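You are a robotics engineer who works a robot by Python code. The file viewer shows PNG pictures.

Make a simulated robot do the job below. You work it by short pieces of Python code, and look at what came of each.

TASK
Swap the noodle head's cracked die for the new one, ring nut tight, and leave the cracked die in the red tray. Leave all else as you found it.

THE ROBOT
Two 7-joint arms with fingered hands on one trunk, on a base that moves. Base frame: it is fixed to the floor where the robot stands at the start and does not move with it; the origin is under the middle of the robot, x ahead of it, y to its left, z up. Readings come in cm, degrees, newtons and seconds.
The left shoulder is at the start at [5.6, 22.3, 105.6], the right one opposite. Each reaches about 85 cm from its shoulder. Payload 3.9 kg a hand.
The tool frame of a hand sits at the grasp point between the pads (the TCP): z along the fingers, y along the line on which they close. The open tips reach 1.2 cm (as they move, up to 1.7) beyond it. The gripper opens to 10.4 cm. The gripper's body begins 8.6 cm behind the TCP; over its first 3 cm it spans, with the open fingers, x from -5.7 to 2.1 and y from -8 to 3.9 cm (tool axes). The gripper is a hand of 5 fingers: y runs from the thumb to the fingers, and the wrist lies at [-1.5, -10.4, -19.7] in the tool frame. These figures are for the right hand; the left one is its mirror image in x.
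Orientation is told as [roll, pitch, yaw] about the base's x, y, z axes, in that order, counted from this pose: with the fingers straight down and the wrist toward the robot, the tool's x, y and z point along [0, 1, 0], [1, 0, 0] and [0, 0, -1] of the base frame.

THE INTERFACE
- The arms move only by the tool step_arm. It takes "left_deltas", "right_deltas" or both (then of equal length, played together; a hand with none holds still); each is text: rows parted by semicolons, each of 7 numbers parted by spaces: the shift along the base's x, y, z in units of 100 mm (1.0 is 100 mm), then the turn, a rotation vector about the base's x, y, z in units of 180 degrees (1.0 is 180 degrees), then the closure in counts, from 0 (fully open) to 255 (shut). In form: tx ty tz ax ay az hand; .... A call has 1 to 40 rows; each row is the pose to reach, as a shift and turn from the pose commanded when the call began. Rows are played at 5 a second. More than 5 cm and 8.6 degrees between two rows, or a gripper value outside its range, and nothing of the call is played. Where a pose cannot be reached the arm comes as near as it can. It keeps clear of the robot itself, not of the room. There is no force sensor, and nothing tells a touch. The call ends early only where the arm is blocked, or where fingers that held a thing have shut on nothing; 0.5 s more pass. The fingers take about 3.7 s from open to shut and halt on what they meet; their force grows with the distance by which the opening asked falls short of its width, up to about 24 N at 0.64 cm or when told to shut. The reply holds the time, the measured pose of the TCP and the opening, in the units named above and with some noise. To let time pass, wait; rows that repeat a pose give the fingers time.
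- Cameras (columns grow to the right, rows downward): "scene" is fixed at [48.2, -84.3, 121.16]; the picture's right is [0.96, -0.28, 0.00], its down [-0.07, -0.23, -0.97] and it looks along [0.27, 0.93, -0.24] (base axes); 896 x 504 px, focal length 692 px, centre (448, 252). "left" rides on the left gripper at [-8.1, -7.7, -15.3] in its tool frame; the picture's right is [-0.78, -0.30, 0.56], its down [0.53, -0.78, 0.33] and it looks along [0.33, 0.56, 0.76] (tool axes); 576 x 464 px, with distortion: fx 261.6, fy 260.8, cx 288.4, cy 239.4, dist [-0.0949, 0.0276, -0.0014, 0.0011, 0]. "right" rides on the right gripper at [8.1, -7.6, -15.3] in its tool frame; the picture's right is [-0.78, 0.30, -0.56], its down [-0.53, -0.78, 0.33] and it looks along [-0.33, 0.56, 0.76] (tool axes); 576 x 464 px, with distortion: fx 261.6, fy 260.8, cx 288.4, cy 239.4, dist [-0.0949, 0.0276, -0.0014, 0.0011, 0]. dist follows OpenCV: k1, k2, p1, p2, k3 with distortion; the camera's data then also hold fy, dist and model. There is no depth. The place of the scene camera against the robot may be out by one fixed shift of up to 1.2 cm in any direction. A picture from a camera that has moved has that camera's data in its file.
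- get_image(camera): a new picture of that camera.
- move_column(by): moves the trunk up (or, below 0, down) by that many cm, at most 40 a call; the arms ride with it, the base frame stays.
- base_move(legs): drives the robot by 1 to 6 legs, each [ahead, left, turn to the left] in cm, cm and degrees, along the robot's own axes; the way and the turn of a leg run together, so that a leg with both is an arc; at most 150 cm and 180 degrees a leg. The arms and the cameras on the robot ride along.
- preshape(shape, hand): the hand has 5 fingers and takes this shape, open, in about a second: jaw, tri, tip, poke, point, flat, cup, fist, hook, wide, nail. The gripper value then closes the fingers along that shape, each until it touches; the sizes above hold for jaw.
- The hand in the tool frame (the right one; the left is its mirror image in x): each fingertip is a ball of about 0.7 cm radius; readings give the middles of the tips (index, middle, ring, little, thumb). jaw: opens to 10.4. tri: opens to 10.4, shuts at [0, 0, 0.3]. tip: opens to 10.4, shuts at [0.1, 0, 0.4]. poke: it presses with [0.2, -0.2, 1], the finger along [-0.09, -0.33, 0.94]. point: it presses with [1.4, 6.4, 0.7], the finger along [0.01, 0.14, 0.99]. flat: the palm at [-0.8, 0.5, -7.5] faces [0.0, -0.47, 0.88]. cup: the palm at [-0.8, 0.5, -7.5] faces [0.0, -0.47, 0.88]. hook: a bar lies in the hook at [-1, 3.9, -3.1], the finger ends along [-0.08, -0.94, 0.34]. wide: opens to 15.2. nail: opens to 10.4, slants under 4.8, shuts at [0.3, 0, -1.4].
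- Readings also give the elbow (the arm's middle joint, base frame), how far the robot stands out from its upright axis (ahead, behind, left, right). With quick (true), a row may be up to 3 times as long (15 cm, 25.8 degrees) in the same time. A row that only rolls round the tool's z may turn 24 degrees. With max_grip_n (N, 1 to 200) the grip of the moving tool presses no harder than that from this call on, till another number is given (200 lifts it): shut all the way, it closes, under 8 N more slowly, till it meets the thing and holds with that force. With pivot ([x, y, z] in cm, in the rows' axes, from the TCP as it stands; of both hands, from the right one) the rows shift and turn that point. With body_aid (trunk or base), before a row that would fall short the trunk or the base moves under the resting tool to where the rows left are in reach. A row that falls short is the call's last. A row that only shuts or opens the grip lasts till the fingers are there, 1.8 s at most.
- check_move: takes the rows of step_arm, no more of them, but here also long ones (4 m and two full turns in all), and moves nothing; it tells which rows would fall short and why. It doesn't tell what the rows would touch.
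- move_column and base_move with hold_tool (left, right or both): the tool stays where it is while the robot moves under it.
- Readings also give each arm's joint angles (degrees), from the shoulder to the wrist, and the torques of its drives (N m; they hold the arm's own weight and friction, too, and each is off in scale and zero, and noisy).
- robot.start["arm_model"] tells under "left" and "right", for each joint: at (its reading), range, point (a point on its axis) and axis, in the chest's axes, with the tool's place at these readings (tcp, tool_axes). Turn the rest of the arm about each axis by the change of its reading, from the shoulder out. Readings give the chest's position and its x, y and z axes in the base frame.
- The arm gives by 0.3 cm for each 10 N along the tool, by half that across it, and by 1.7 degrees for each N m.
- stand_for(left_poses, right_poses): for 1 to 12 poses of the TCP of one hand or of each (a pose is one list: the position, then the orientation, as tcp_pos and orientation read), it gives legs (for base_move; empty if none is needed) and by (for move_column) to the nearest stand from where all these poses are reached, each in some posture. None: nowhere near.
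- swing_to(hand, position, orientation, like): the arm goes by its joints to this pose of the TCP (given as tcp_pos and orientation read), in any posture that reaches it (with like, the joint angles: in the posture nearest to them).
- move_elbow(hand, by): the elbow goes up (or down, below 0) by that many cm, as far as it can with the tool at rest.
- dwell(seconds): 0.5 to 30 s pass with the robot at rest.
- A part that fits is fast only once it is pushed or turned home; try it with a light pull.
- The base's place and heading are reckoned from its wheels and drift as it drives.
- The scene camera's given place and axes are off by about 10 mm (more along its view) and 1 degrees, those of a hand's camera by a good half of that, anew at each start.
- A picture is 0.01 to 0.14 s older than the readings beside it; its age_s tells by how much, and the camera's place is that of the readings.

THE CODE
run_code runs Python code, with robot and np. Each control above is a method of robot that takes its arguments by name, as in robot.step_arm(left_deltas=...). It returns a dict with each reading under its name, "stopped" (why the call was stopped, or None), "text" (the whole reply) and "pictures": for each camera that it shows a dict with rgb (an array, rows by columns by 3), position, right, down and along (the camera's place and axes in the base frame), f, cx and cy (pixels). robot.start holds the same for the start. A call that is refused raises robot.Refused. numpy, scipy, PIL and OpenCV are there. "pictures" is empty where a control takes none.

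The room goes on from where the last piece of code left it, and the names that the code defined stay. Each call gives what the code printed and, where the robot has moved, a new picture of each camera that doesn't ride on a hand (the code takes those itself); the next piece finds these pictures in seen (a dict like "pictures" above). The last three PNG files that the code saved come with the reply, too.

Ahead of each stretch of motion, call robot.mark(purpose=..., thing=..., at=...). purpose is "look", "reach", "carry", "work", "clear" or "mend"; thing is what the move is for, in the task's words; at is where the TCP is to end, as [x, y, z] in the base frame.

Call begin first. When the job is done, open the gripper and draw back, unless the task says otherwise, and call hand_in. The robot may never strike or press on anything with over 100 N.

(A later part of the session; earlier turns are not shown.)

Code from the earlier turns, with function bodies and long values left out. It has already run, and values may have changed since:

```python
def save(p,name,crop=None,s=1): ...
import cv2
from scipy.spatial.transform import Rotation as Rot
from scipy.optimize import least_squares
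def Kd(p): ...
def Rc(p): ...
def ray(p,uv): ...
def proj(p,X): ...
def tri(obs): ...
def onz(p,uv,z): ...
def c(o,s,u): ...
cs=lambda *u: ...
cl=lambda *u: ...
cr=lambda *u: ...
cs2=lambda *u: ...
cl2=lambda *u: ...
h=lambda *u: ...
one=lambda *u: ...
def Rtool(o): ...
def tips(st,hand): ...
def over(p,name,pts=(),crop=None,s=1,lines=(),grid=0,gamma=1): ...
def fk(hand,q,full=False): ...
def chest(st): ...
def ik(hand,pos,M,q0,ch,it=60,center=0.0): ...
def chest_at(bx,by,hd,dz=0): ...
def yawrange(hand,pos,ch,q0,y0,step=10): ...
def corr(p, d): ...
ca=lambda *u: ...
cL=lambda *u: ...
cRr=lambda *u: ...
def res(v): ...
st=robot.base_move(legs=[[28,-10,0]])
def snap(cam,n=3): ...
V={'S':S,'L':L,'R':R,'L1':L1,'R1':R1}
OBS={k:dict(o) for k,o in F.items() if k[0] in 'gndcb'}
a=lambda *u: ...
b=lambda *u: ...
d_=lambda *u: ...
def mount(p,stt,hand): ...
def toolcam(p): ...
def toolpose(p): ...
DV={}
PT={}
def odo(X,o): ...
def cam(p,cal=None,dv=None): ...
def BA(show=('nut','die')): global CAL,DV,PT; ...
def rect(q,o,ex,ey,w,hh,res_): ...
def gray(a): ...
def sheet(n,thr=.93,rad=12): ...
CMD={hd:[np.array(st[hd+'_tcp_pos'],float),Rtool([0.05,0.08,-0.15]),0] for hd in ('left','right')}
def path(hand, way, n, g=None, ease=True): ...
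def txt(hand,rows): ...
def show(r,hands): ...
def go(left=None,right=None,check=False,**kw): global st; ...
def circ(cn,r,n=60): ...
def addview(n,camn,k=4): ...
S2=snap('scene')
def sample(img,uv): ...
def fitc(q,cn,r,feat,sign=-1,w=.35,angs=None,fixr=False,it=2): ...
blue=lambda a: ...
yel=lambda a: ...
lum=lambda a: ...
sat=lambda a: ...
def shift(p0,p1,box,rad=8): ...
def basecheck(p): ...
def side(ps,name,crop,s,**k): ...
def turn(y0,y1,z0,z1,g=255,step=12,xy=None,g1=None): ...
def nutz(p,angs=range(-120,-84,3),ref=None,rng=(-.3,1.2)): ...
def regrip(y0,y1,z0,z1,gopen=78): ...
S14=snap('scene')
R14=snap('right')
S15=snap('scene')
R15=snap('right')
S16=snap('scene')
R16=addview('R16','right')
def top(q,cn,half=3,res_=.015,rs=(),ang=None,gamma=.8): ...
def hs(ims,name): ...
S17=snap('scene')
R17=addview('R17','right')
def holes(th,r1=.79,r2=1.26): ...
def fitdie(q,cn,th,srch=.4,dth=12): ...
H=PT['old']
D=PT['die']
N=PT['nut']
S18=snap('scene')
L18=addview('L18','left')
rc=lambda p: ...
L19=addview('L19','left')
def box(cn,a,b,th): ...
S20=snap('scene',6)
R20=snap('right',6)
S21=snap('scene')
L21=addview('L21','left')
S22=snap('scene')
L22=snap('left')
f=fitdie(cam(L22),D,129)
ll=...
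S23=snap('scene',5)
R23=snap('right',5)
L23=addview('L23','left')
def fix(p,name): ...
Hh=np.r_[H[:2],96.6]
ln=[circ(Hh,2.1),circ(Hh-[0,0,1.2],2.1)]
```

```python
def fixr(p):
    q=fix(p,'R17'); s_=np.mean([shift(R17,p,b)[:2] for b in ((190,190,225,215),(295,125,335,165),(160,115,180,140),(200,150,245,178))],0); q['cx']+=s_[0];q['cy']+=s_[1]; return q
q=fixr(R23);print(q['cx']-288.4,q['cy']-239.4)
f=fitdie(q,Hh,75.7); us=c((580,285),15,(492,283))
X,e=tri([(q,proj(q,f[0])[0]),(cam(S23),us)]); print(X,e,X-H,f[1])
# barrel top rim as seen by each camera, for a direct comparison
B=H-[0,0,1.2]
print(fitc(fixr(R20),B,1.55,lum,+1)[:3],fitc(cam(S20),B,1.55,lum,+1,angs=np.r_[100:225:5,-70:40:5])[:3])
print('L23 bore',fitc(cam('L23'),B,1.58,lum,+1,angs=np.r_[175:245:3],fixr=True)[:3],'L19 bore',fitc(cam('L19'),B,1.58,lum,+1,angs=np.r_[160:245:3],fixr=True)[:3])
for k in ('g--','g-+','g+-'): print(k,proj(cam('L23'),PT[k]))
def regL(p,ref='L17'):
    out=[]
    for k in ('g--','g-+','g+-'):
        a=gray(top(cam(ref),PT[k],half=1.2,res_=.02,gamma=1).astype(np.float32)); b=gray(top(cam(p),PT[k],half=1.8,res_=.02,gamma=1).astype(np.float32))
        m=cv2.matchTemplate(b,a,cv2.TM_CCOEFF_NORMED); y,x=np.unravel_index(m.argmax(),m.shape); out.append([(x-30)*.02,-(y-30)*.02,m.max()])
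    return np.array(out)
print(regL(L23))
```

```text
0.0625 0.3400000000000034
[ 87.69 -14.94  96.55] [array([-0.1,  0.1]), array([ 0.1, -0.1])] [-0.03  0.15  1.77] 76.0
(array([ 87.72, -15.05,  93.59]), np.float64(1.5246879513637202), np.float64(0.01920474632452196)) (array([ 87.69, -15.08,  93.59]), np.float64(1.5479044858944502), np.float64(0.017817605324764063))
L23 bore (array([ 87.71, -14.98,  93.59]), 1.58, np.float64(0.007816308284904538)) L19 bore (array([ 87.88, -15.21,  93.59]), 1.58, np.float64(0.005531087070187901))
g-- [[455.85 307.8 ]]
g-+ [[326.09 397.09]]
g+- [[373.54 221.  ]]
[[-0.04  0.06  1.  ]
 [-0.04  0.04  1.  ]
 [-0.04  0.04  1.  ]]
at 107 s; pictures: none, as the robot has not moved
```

```python
LA=np.array([87.97,-15.32])
go(left=[(np.r_[LA,z],Rtool([0,0,-24.9]),255) for z in (96.35,96.1)])
S24=snap('scene',5);R24=snap('right',5);L24=snap('left')
Hh=np.r_[H[:2],96.05]; ln=[circ(Hh,2.1),circ(Hh-[0,0,1.2],2.1)]
def diepos(Sx,Rx,Lx,z):
    q=fixr(Rx); f=fitdie(q,np.r_[H[:2],z],75.7); u=proj(cam(S2),np.r_[H[:2],z])[0]; a=Sx['rgb'][...,0]
    for _ in range(4):
        yy,xx=np.mgrid[int(u[1])-4:int(u[1])+6,int(u[0])-7:int(u[0])+9]; w=np.maximum(np.percentile(a[yy,xx],70)-15-a[yy,xx],0)*(np.hypot((xx-u[0])/5,(yy-u[1])/2.5)<1); u=np.array([(w*xx).sum(),(w*yy).sum()])/w.sum()
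    X,e=tri([(q,proj(q,f[0])[0]),(cam(S2),u)]); print('S+R',X-H,e,f[1])
    f=fitdie(cam(Lx),X,75.7); print('L',f[0]-H-np.r_[regL(Lx)[:,:2].mean(0),0],f[1:4])
diepos(S24,R24,L24,96.05)
over(fixr(R24),'r.png',crop=(205,70,310,145),s=10,gamma=.7,lines=ln)
over(cam(S24),'a.png',crop=(580,285,650,345),s=15,lines=ln)
```

```text
t 107.5 stopped: None
left [87.9, -15.2, 96.18] [0.1, 0.0, -24.9] gap 3.34 | cmd [ 87.97 -15.32  96.1 ] [  0.    0.  -24.9]
  q [95.7, 8.4, -64.4, 76.4, 56.8, -83.9, 36.6] tq [18.05, 1.09, 7.1, 1.04, -0.33, 0.74, 0.12]
  tips [[-0.88, 2.2, 0.44], [0.93, 2.18, 0.42], [2.45, -0.41, -6.61], [3.78, -0.62, -7.12], [-0.05, -2.75, 0.31]] elbow [65.42, 15.03, 104.36]
["left joints allow a turn about the tool's z of: [80.0, -90.0]"]
S+R [ 0.12 -0.    1.31] [array([-0.1,  0. ]), array([ 0.1, -0.1])] 75.2
L [0.13 0.   1.31] (np.float64(75.3), [0.794, 1.243], 0.007)
at 107 s; pictures: scene, r.png, a.png
```

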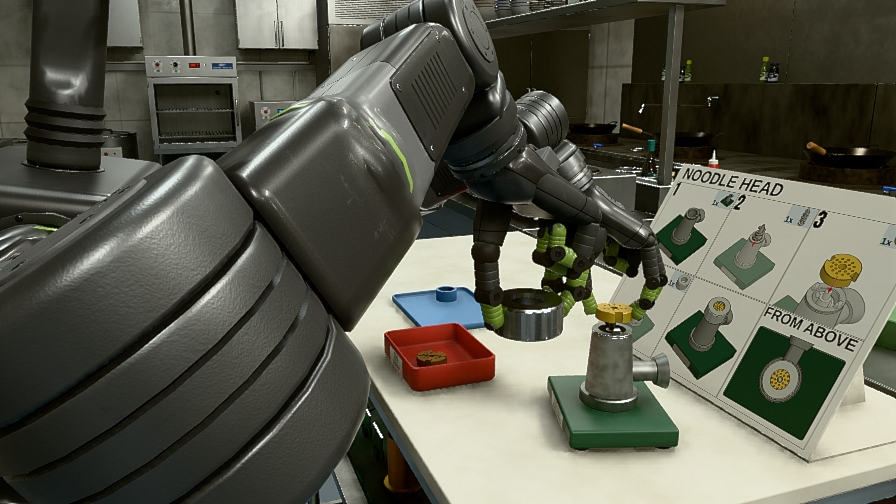

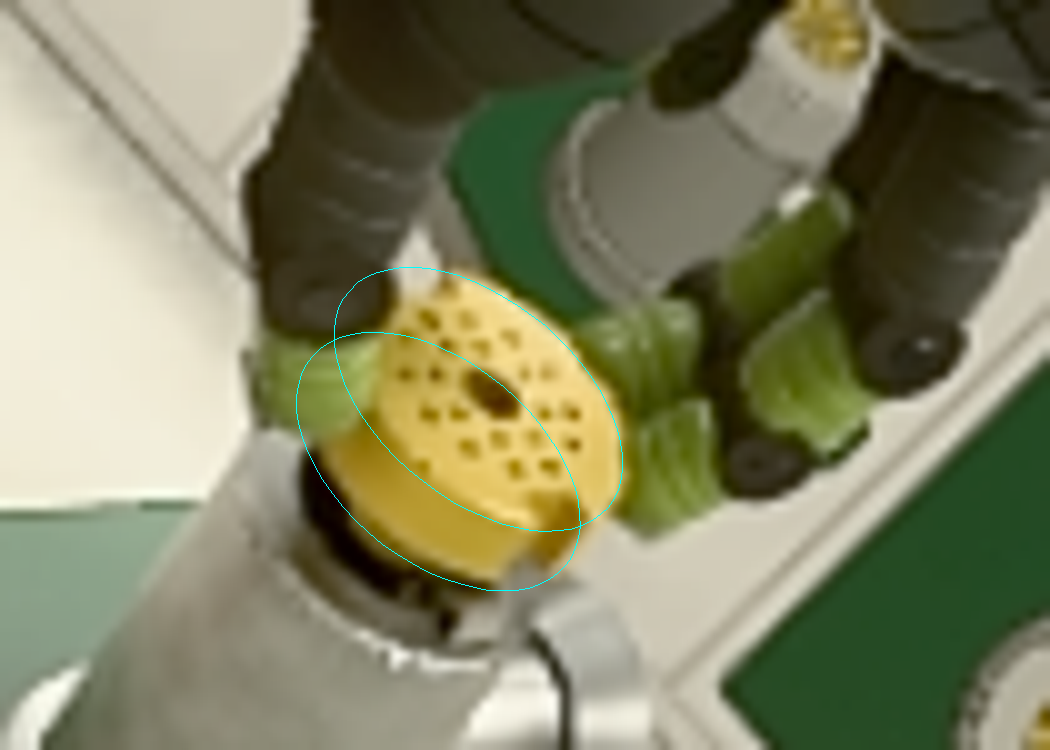

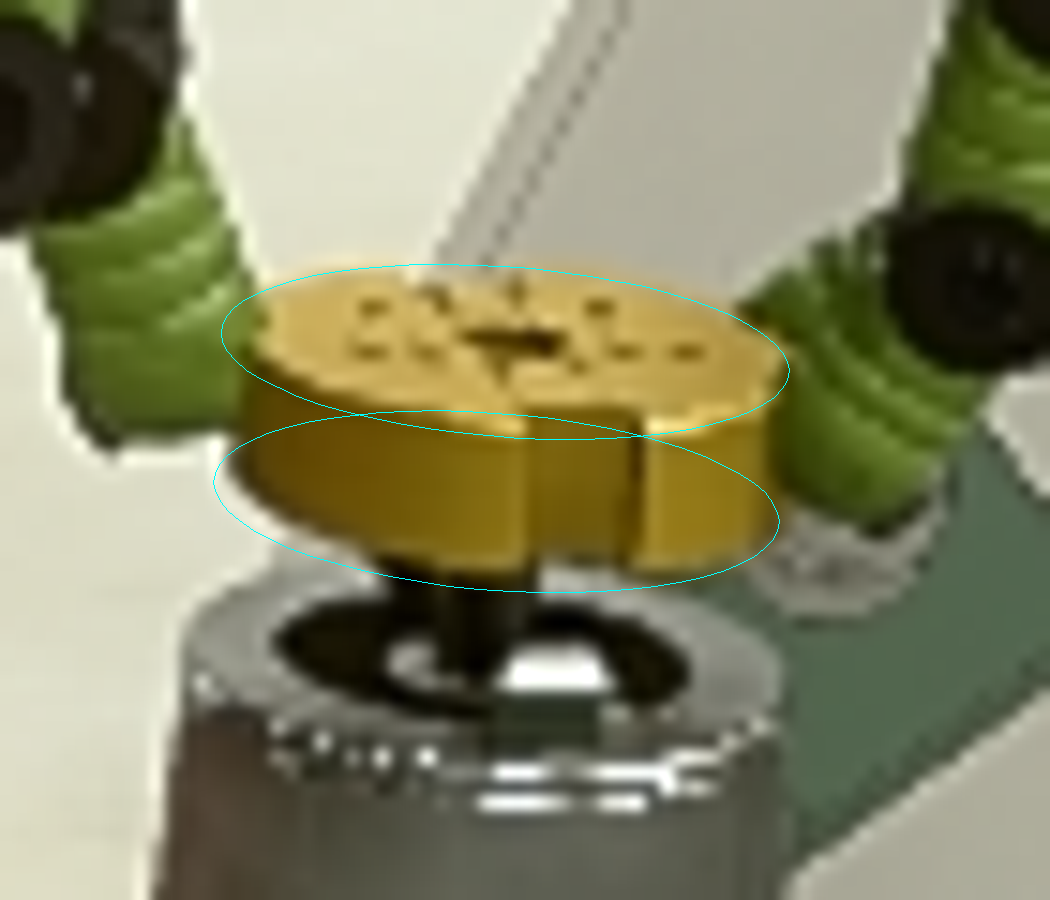

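```python
LA=np.array([87.86,-15.32])
go(left=[(np.r_[LA,z],Rtool([0,0,-24.6]),255) for z in (96.02,95.88,95.72,95.55)])
S25=snap('scene',5);R25=snap('right',5);L25=snap('left')
Hh=np.r_[H[:2],95.55]; ln=[circ(Hh,2.1),circ(Hh-[0,0,1.2],2.1)]
diepos(S25,R25,L25,95.55)
side([L24,L25],'l.png',(230,205,360,350),5,gamma=.7)
over(cam(S25),'a.png',crop=(580,285,650,345),s=15,lines=ln)
```

```text
t 108.6 stopped: None
left [87.87, -15.07, 95.71] [0.1, 0.2, -24.4] gap 3.18 | cmd [ 87.86 -15.32  95.55] [  0.    0.  -24.6]
  q [95.1, 8.5, -64.7, 77.0, 56.1, -83.9, 37.5] tq [18.18, -0.06, 6.96, 1.07, -0.33, 0.83, 0.11]
  tips [[-0.89, 2.21, 0.42], [0.93, 2.18, 0.42], [2.45, -0.41, -6.61], [3.78, -0.62, -7.12], [-0.05, -2.75, 0.31]] elbow [65.03, 15.18, 104.13]
["left joints allow a turn about the tool's z of: [80.0, -90.0]"]
S+R [-0.06  0.01  0.74] [array([-0.,  0.]), array([ 0., -0.])] 75.4
L [-0.11 -0.01  0.74] (np.float64(75.5), [0.799, 1.251], 0.005)
at 109 s; pictures: scene, l.png, a.png
```

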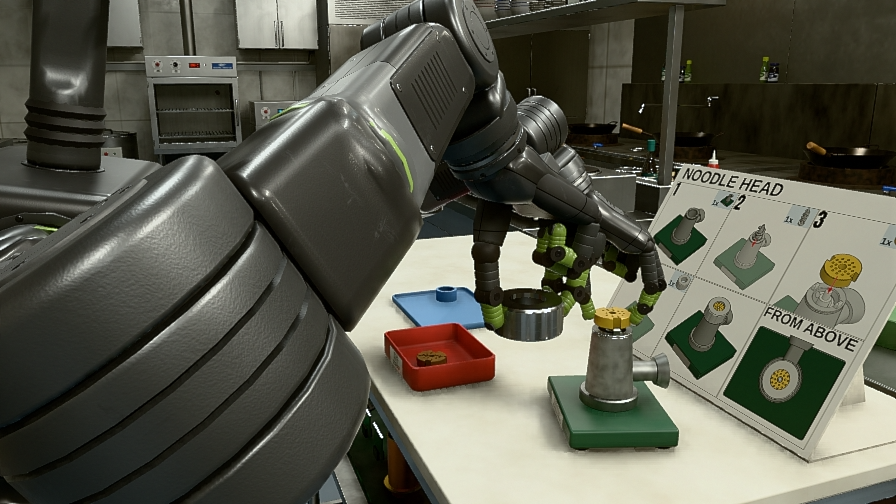

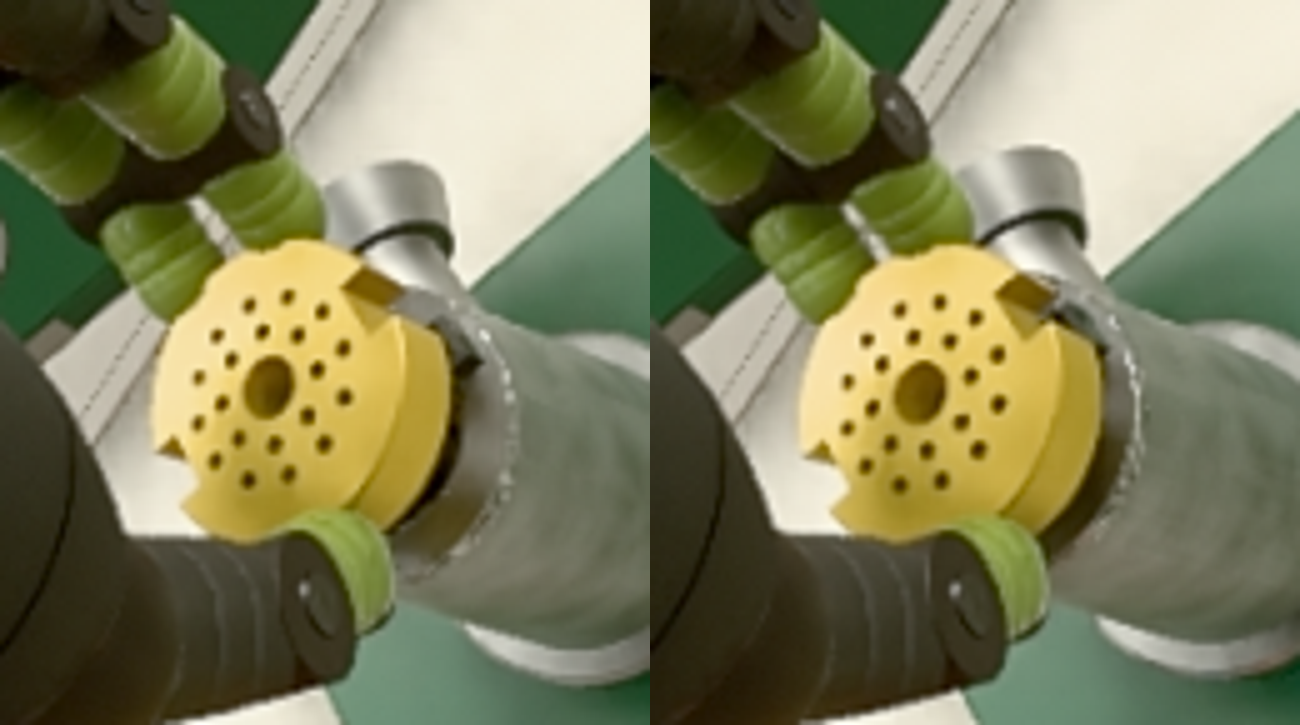

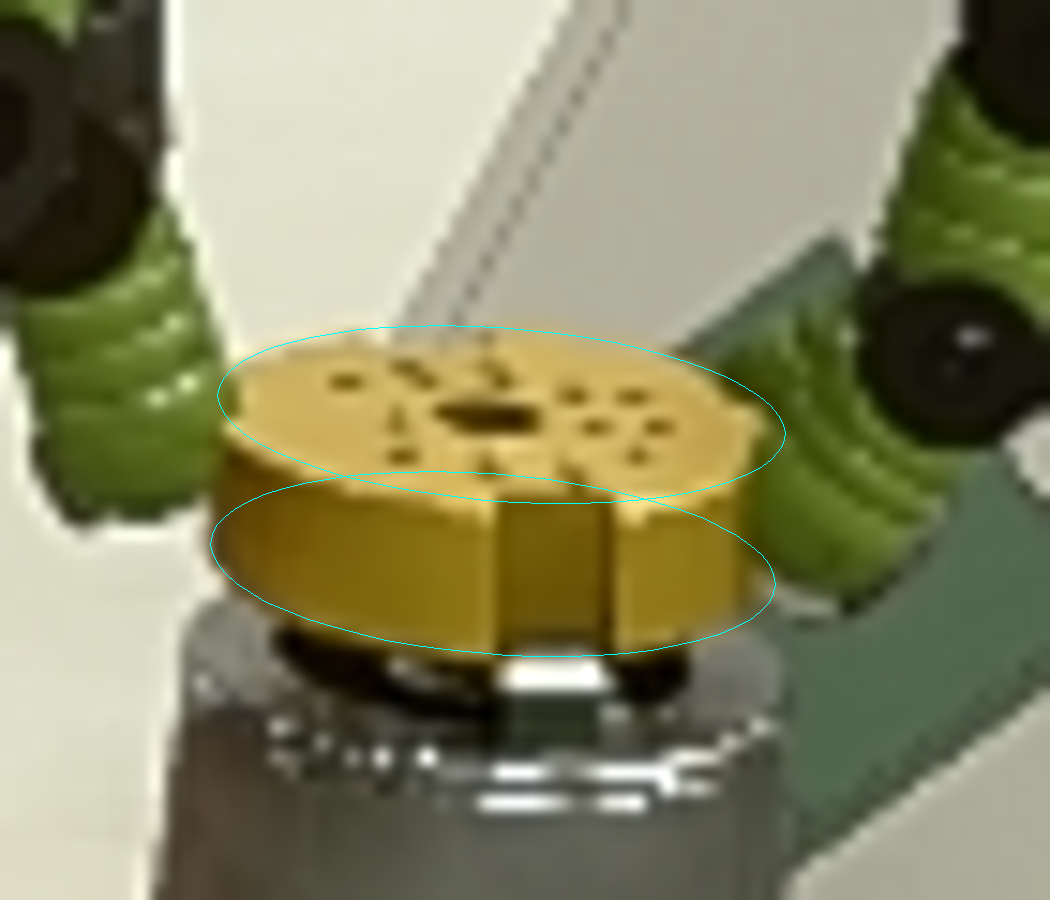

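```python
LA=np.array([87.92,-15.32])
go(left=[(np.r_[LA,z],Rtool([0,0,-24.6]),255) for z in (95.4,95.2,95.0,94.85,94.72)])
S26=snap('scene',5);R26=snap('right',5);L26=snap('left')
ln=[circ(H,2.1),circ(H-[0,0,1.2],2.1)]
print(fitdie(fixr(R26),H,75.7)[:4],H)
side([L18,L26],'l.png',(230,205,360,350),5,gamma=.7)
side([cam(S18),cam(S26)],'a.png',(585,295,645,345),12,lines=ln)
```

```text
t 109.9 stopped: None
left [87.94, -15.09, 94.87] [0.1, 0.1, -24.4] gap 3.18 | cmd [ 87.92 -15.32  94.72] [  0.    0.  -24.6]
  q [94.3, 8.7, -65.0, 77.2, 55.6, -83.3, 37.6] tq [17.8, -0.1, 6.76, 0.59, -0.31, 0.78, -0.01]
  tips [[-0.89, 2.21, 0.42], [0.91, 2.25, 0.28], [2.45, -0.41, -6.61], [3.78, -0.62, -7.12], [-0.05, -2.75, 0.31]] elbow [65.15, 15.32, 103.79]
["left joints allow a turn about the tool's z of: [80.0, -90.0]"]
(array([ 87.72, -15.02,  94.79]), np.float64(75.6), [0.804, 1.256], 0.011) [ 87.72 -15.08  94.79]
at 110 s; pictures: scene, l.png, a.png
```

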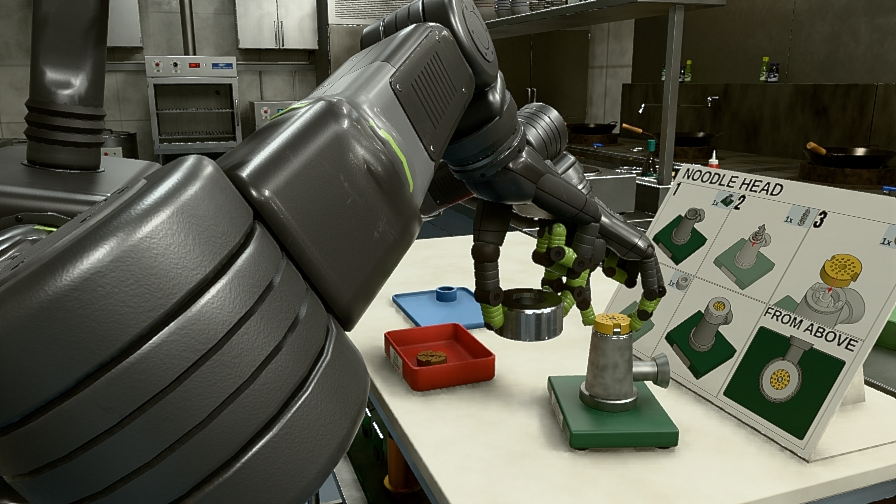

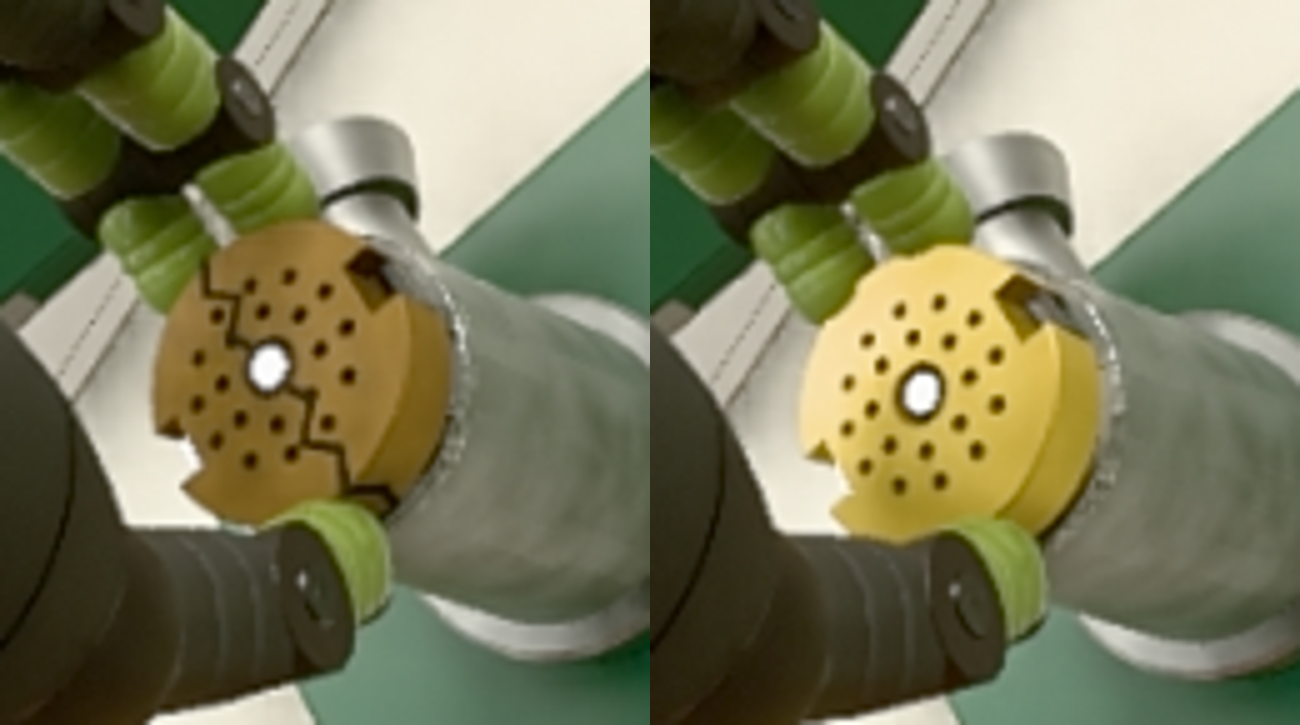

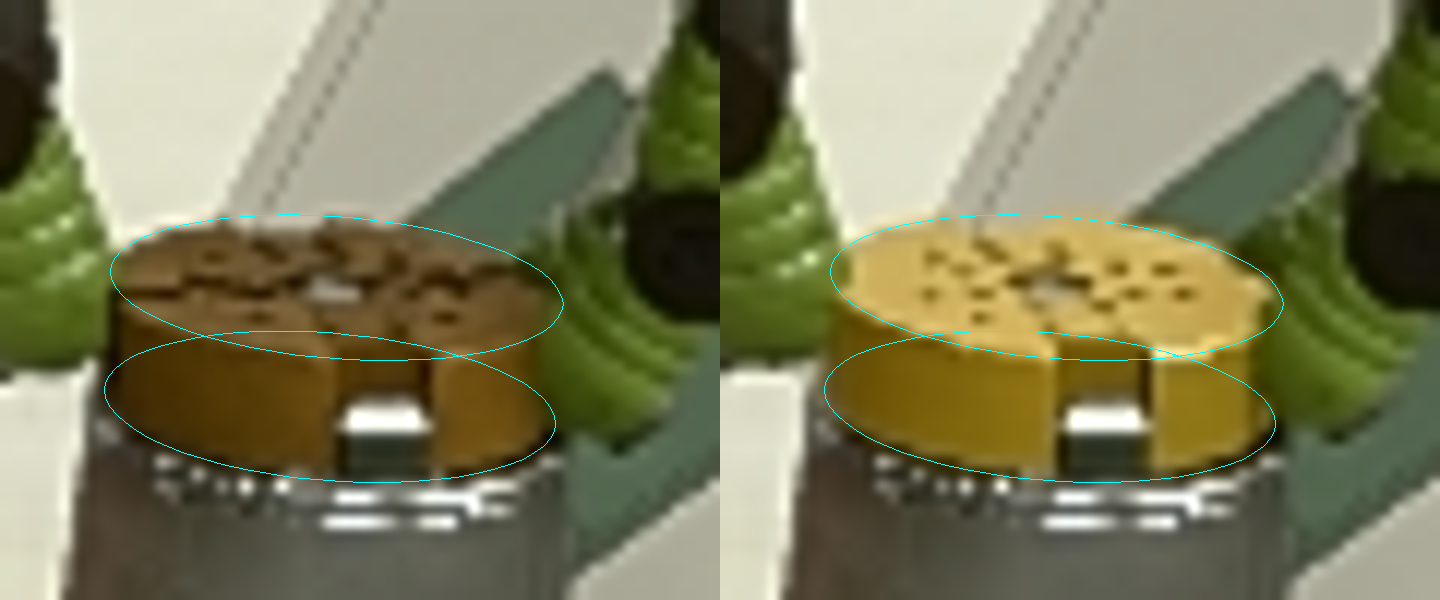

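```python
def nutring(v,r,dz,angs):
    a=np.radians(angs); return v[:3]+Rot.from_rotvec(np.radians([v[3],v[4],0])).apply(np.c_[r*np.cos(a),r*np.sin(a),dz+0*a])
def nutlines(v): 
    A=np.arange(0,361,6); return [nutring(v,1.5,0,A),nutring(v,2.76,0,A),nutring(v,2.9,-2.55,A)]
def fitnut(specs,v,w=2.5):
    v=np.array(v,float)
    for it in range(4):
        E=[]
        for q,r,dz,angs in specs:
            angs=np.array(angs,float); uv=proj(q,nutring(v,r,dz,angs)); t=proj(q,nutring(v,r,dz,angs+1))-uv; n=np.c_[t[:,1],-t[:,0]]; n/=np.linalg.norm(n,axis=1)[:,None]
            ww=w if it<2 else 1.5; ss=np.linspace(-ww,ww,31); Pp=uv[:,None]+ss[None,:,None]*n[:,None]
            g=sum(abs(np.gradient(sample(np.log(q['rgb'][...,k]+40),Pp.reshape(-1,2)).reshape(len(angs),-1),axis=1)) for k in range(3)); k=g.argmax(1); ok=(k>0)&(k<30)
            E.append((q,r,dz,angs[ok],Pp[np.arange(len(angs)),k][ok],n[ok]))
        s=least_squares(lambda v:np.concatenate([((proj(q,nutring(v,r,dz,a))-p)*n).sum(1) for q,r,dz,a,p,n in E if len(a)]),v,loss='cauchy',f_scale=.4); v=s.x
    return v,np.median(abs(s.fun))
def spec(qs,qr,yaw): return [(qs,1.5,0,np.r_[0:360:10]),(qs,2.9,-2.55,np.r_[-150:-50:5]),(qs,2.76,0,np.r_[-140:-40:6]),(qr,1.5,0,np.r_[0:360:10]),(qr,2.76,0,yaw+np.r_[0:170:6]),(qr,2.9,-2.55,yaw+np.r_[70:165:5])]
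tp,tM=toolpose(R20); print(tp)
qr=fixr(R20); v,e=fitnut(spec(cam(S20),qr,20),np.r_[tp+[-.1,-.05,1],0,0],3.5); print(v,e)
v20=v
over(cam(S20),'a.png',crop=(480,270,590,355),s=10,lines=nutlines(v));over(qr,'r.png',crop=(230,225,345,340),s=8,lines=nutlines(v),gamma=.7)
for Sx,Rx,z in ((S14,R14,.59),(S15,R15,.8),(S16,R16,4.2)):
    print(fitnut(spec(cam(Sx),cam(Rx),36)[3:],np.r_[N+[0,0,z],0,0]),fitnut(spec(cam(Sx),cam(Rx),36),np.r_[N+[0,0,z],0,0]))
side([R14,R16,R26],'l.png',(230,225,345,340),4.2,gamma=.7)
```

```text
[ 70.07 -31.87 103.18]
[ 69.91 -32.03 104.     1.12  -0.86] 0.29543723817258527
(array([ 87.75, -15.09,  95.85,   0.67,  -0.2 ]), np.float64(0.1087569609563878)) (array([ 87.76, -15.09,  95.83,   0.6 ,  -0.3 ]), np.float64(0.20800576113581692))
(array([ 87.74, -15.2 ,  96.11,   2.68,   0.72]), np.float64(0.18789105035204878)) (array([ 87.79, -15.21,  96.03,   2.55,   0.64]), np.float64(0.21289135327072511))
(array([ 87.82, -15.34,  99.26,  -2.3 ,  -3.63]), np.float64(0.44566317534274186)) (array([ 87.74, -15.45,  99.53,   0.76,   0.38]), np.float64(0.23646370765058167))
at 110 s; pictures: a.png, r.png, l.png
```

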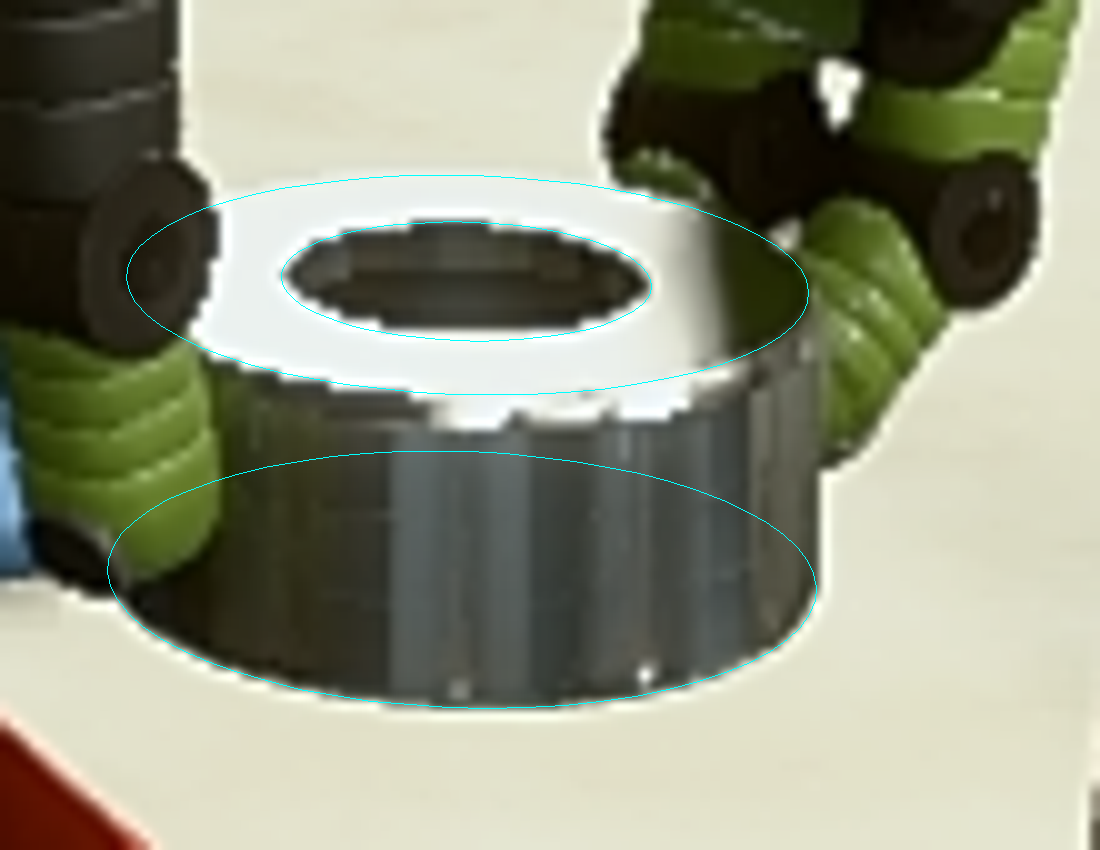

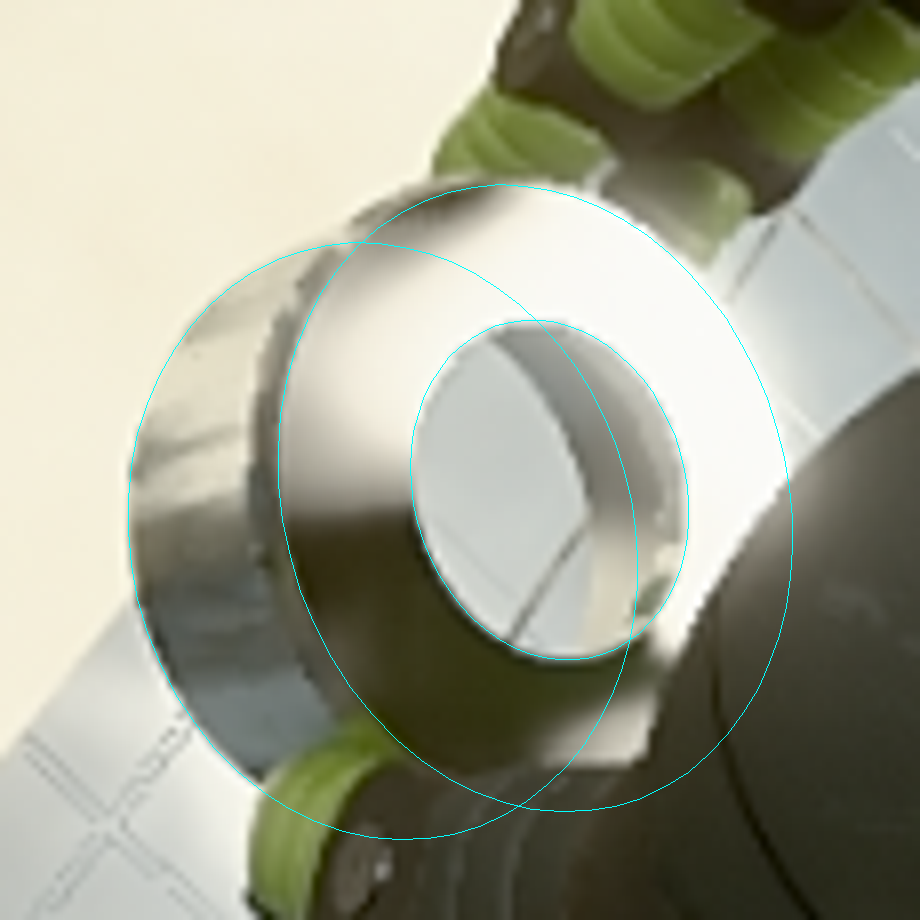

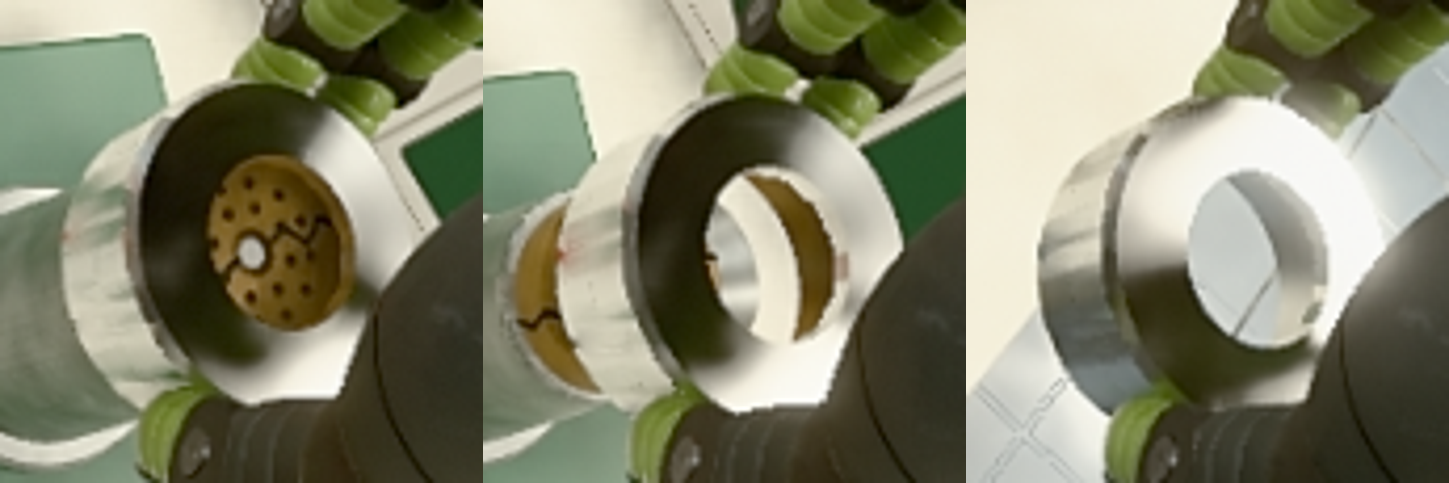

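```python
robot.mark(purpose='clear',thing='new die',at=[77,21,105])
go(left=[(CMD['left'][0].copy(),CMD['left'][1],112)])
S27=snap('scene',5);R27=snap('right',5); f=fitdie(fixr(R27),H,75.7); print('die after release',f[:4])
ll=path('left',[([87.92,-15.3,97.8],[0,0,-24.6]),([86,-8,101],[0,0,-30]),([77,21,105],[0,0,-55])],15)
go(left=ll)
S28=snap('scene',5);R28=snap('right',5); f=fitdie(fixr(R28),H,75.7); print('die, hand away',f[:4])
assert np.linalg.norm(f[0]-H)<.2
robot.mark(purpose='carry',thing='ring nut',at=[87.8,-14.9,94.7])
rr=path('right',[([84,-18.8,101],[-.7,0,33]),([87.8,-14.9,97.2],[-1,0,36])],11)
go(right=rr)
S29=snap('scene',5);R29=addview('R29','right');L29=addview('L29','left');print(sheet('R29'),sheet('L29'),toolpose(R29)[0])
side([cam(S17),cam(S28)],'l.png',(585,295,645,345),12,lines=ln)
```

```text
t 111.6 stopped: None
left [87.85, -15.13, 94.77] [0.1, 0.2, -24.4] gap 5.91 | cmd [ 87.92 -15.32  94.72] [  0.    0.  -24.6]
  q [94.2, 8.6, -65.0, 77.3, 55.5, -83.3, 37.7] tq [18.04, 0.42, 6.86, 0.46, -0.25, 0.67, 0.06]
  tips [[-0.89, 3.63, 0.33], [0.84, 3.63, 0.39], [2.52, -0.77, -5.75], [3.66, -0.83, -6.22], [-0.01, -3.73, 0.27]] elbow [65.23, 15.07, 103.41]
["left joints allow a turn about the tool's z of: [80.0, -90.0]"]
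die after release (array([ 87.67, -15.07,  94.79]), np.float64(75.1), [0.796, 1.252], 0.008)
t 115.6 stopped: None
left [76.99, 21.2, 104.95] [-0.1, 0.3, -54.9] gap 5.91 | cmd [ 77.  21. 105.] [  0.   0. -55.]
  q [90.5, 56.9, -39.2, 89.4, 99.2, -99.4, -19.8] tq [13.26, 1.9, 5.89, 0.07, 0.35, 0.8, 0.1]
  tips [[-0.89, 3.63, 0.33], [0.84, 3.63, 0.39], [2.5, -0.67, -5.61], [3.66, -0.83, -6.22], [-0.01, -3.73, 0.27]] elbow [51.48, 39.04, 104.46]
["left joints allow a turn about the tool's z of: [60.0, -190.0]"]
die, hand away (array([ 87.67, -15.09,  94.79]), np.float64(75.1), [0.796, 1.257], 0.015)
t 118.8 stopped: None
right [87.67, -14.78, 97.44] [-1.2, -0.2, 35.8] gap 4.43 | cmd [ 87.8 -14.9  97.2] [-1.  0. 36.]
  q [114.3, 27.7, -91.5, 83.8, -92.3, 62.5, -156.9] tq [25.68, 0.23, 11.79, -2.74, -0.29, -1.01, -0.01]
  tips [[0.85, 3.02, 0.47], [-0.91, 3.07, 0.42], [-2.54, -0.34, -6.51], [-3.72, -0.57, -7.0], [0.05, -3.51, 0.35]] elbow [61.28, -45.64, 113.35]
["right joints allow a turn about the tool's z of: [130.0, -10.0]"]
13 16 [ 87.75 -14.6   97.56]
at 119 s; pictures: scene, l.png
```

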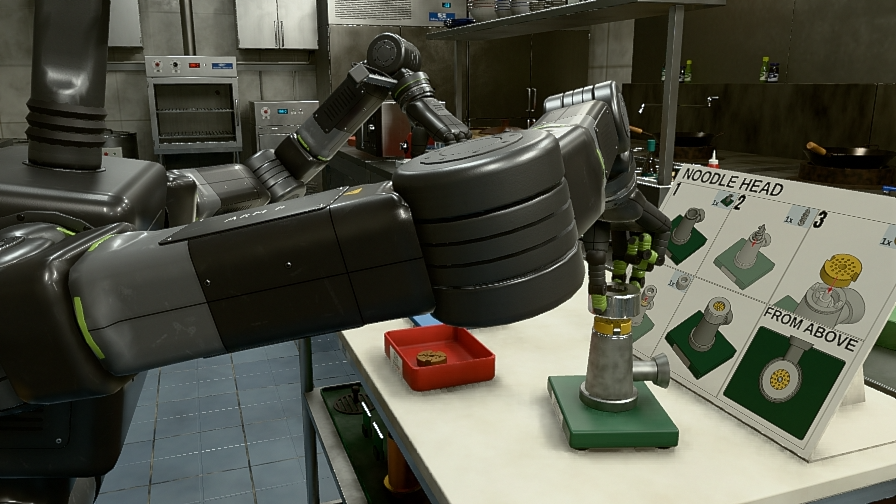

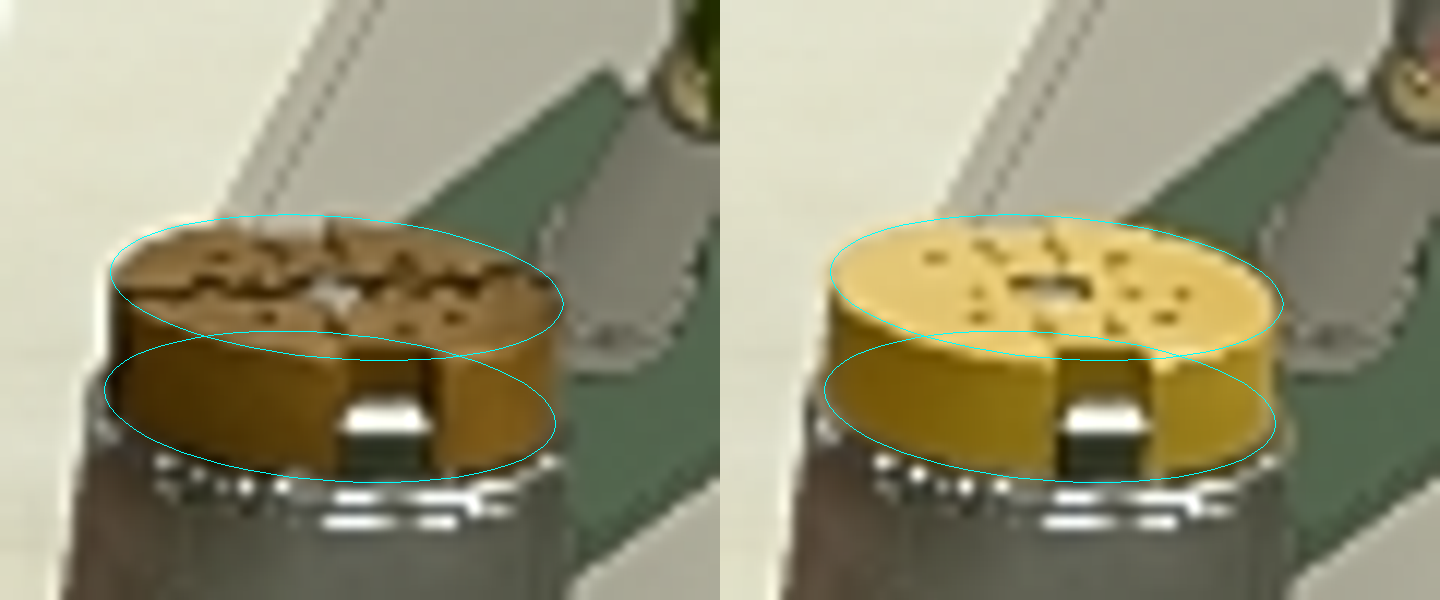

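```python
def regcam(n,ref='R5',ks=('g--','g-+','g++')):
    P=[PT[k] for k in OBS if k.startswith('sh') and n in OBS[k] and k in PT]; U=[OBS[k][n] for k in OBS if k.startswith('sh') and n in OBS[k] and k in PT]
    for k in ks:
        a=gray(top(cam(ref),PT[k],half=1.2,res_=.02,gamma=1).astype(np.float32)); b=gray(top(cam(n),PT[k],half=1.8,res_=.02,gamma=1).astype(np.float32))
        m=cv2.matchTemplate(b,a,cv2.TM_CCOEFF_NORMED); y,x=np.unravel_index(m.argmax(),m.shape)
        if m.max()>.95: P.append(PT[k]);U.append(proj(cam(n),PT[k]+[(x-30)*.02,-(y-30)*.02,0])[0])
    s=least_squares(lambda d:np.r_[((proj(cam(V[n],dv=d),P)-U)/.2).ravel(),d/[.12,.12,.12,.1,.1,.1]],np.zeros(6)); DV[n]=s.x; print(n,len(P),s.x,np.sqrt(np.mean(s.fun**2)))
regcam('R29');regcam('L29','L2',('g--','g-+','g++'))
v,e=fitnut(spec(cam(S29),cam('R29'),36),np.r_[87.65,-14.95,98.3,0,0]); print(v,e)
ax=np.r_[H[0],H[1]+.01,v[2],0,0]
def two(q,name,crop,s): hs([np.asarray(over(q,None,crop=crop,s=s,lines=nutlines(x),gamma=.75)) for x in (v,ax)],name)
two(cam(S29),'a.png',(578,275,652,345),10);two(cam('R29'),'r.png',(225,225,345,345),6)
u=proj(cam('L29'),v[:3])[0];two(cam('L29'),'l.png',(u[0]-30,u[1]-25,u[0]+45,u[1]+50),10)
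```

```text
R29 16 [ 0.06  0.15  0.08 -0.06  0.01 -0.01] 0.5729225394368053
L29 19 [-0.05 -0.01 -0.01  0.01  0.   -0.01] 0.4490927802921227
[ 87.82 -14.99  98.35   0.41  -1.07] 0.28508369299980635
at 119 s; pictures: a.png, r.png, l.png
```

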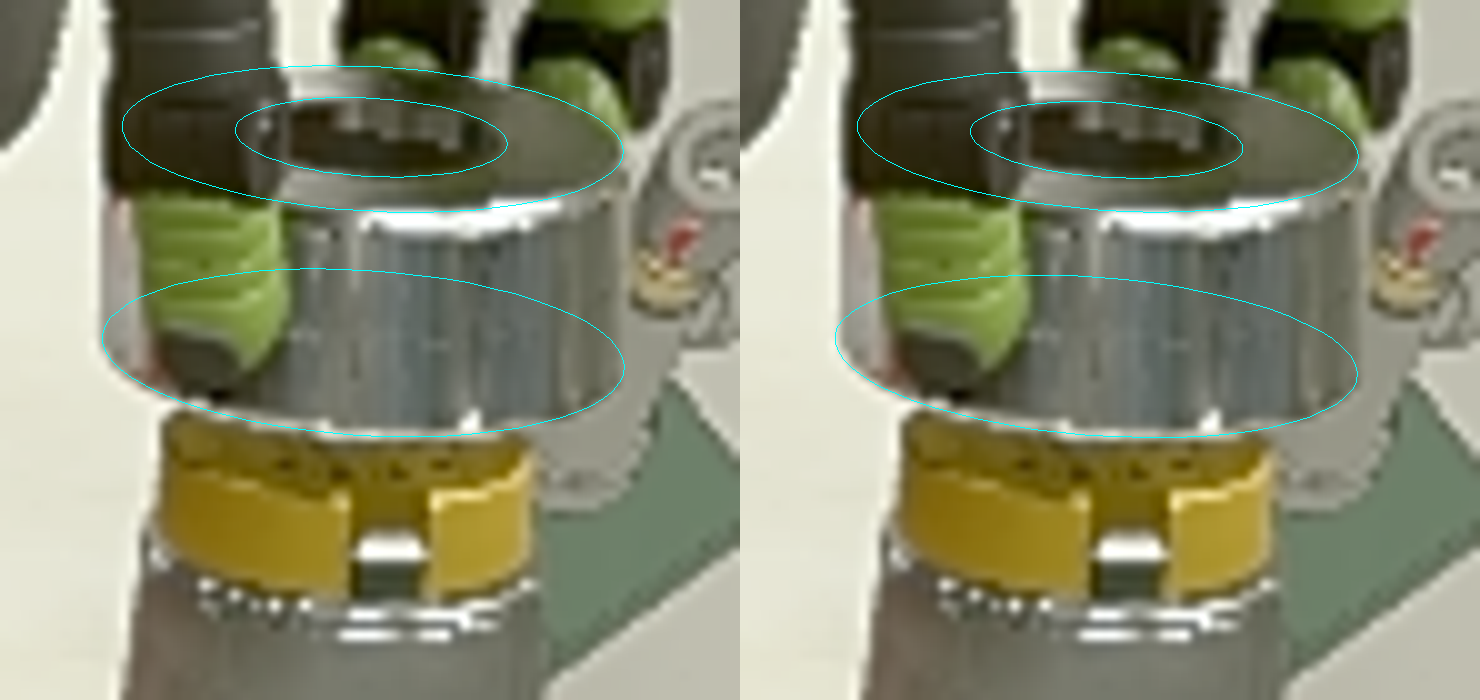

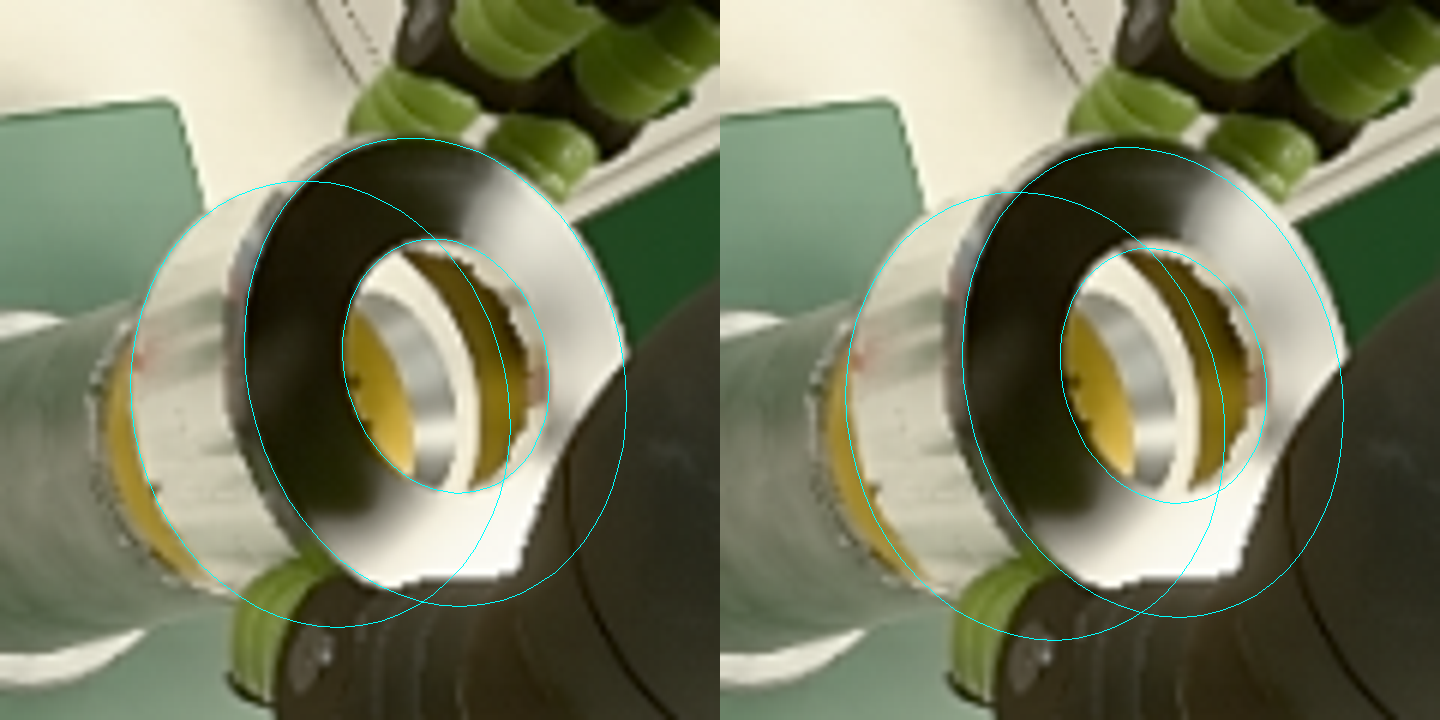

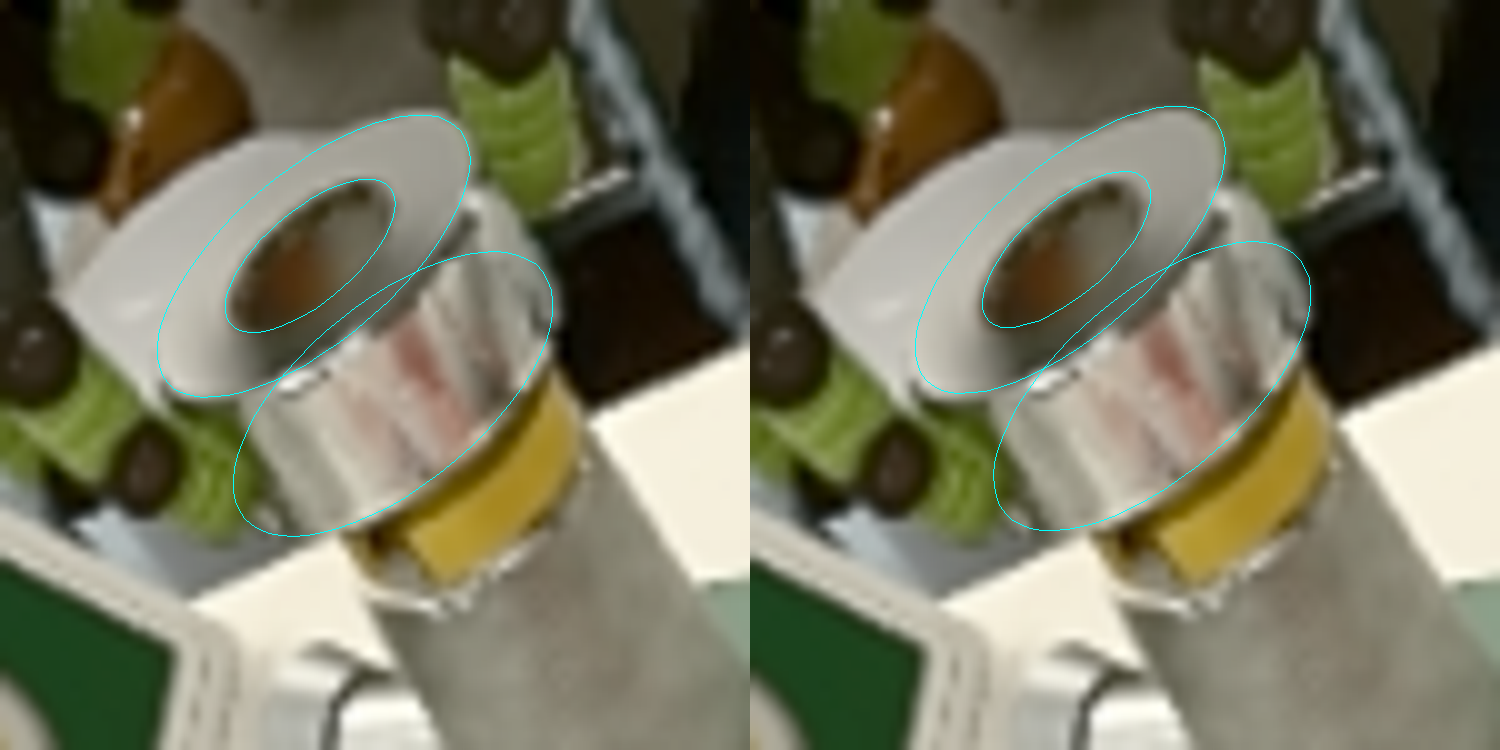

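```python
AX2=np.array([87.71,-15.0])
go(right=[(np.r_[AX2,z],Rtool([-.9,.5,36]),255) for z in (96.9,96.45,96.0,95.6,95.25,94.95,94.7)])
S30=snap('scene',5);R30=addview('R30','right');L30=snap('left');sheet('R30');regcam('R30');basecheck(S30)
v,e=fitnut(spec(cam(S30),cam('R30'),36),np.r_[87.72,-15.07,95.9,0,0]); print(v,e,nutz(S30),toolpose(R30)[0])
side([S14,S30],'a.png',(570,285,670,370),7);side([R14,R29,R30],'r.png',(230,225,345,340),4.2,gamma=.7)
```

```text
t 120.5 stopped: None
right [87.61, -14.8, 94.94] [-1.1, 0.6, 36.0] gap 4.38 | cmd [ 87.71 -15.    94.7 ] [-0.9  0.5 36. ]
  q [112.6, 28.1, -93.8, 84.7, -93.3, 60.0, -156.1] tq [25.83, 0.92, 10.52, -2.95, -0.95, -0.82, 0.05]
  tips [[0.85, 3.02, 0.47], [-0.91, 3.07, 0.42], [-2.54, -0.34, -6.51], [-3.72, -0.57, -7.0], [0.05, -3.51, 0.35]] elbow [61.39, -45.96, 112.75]
["right joints allow a turn about the tool's z of: [130.0, -10.0]"]
R30 16 [ 0.04  0.01  0.09  0.07 -0.05 -0.1 ] 0.9651919491959896
base shift px [-0.05 -0.05  1.  ] [-0.01  0.04  1.  ] [-0.05 -0.02  1.  ] nut lower edge [ 0.38 -4.86  0.98]
[ 87.75 -15.06  95.77   0.07  -0.08] 0.29125831402027674 [[0.6, 1.0], [0.58, 0.98]] [ 87.62 -14.85  94.96]
at 120 s; pictures: scene, a.png, r.png
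```

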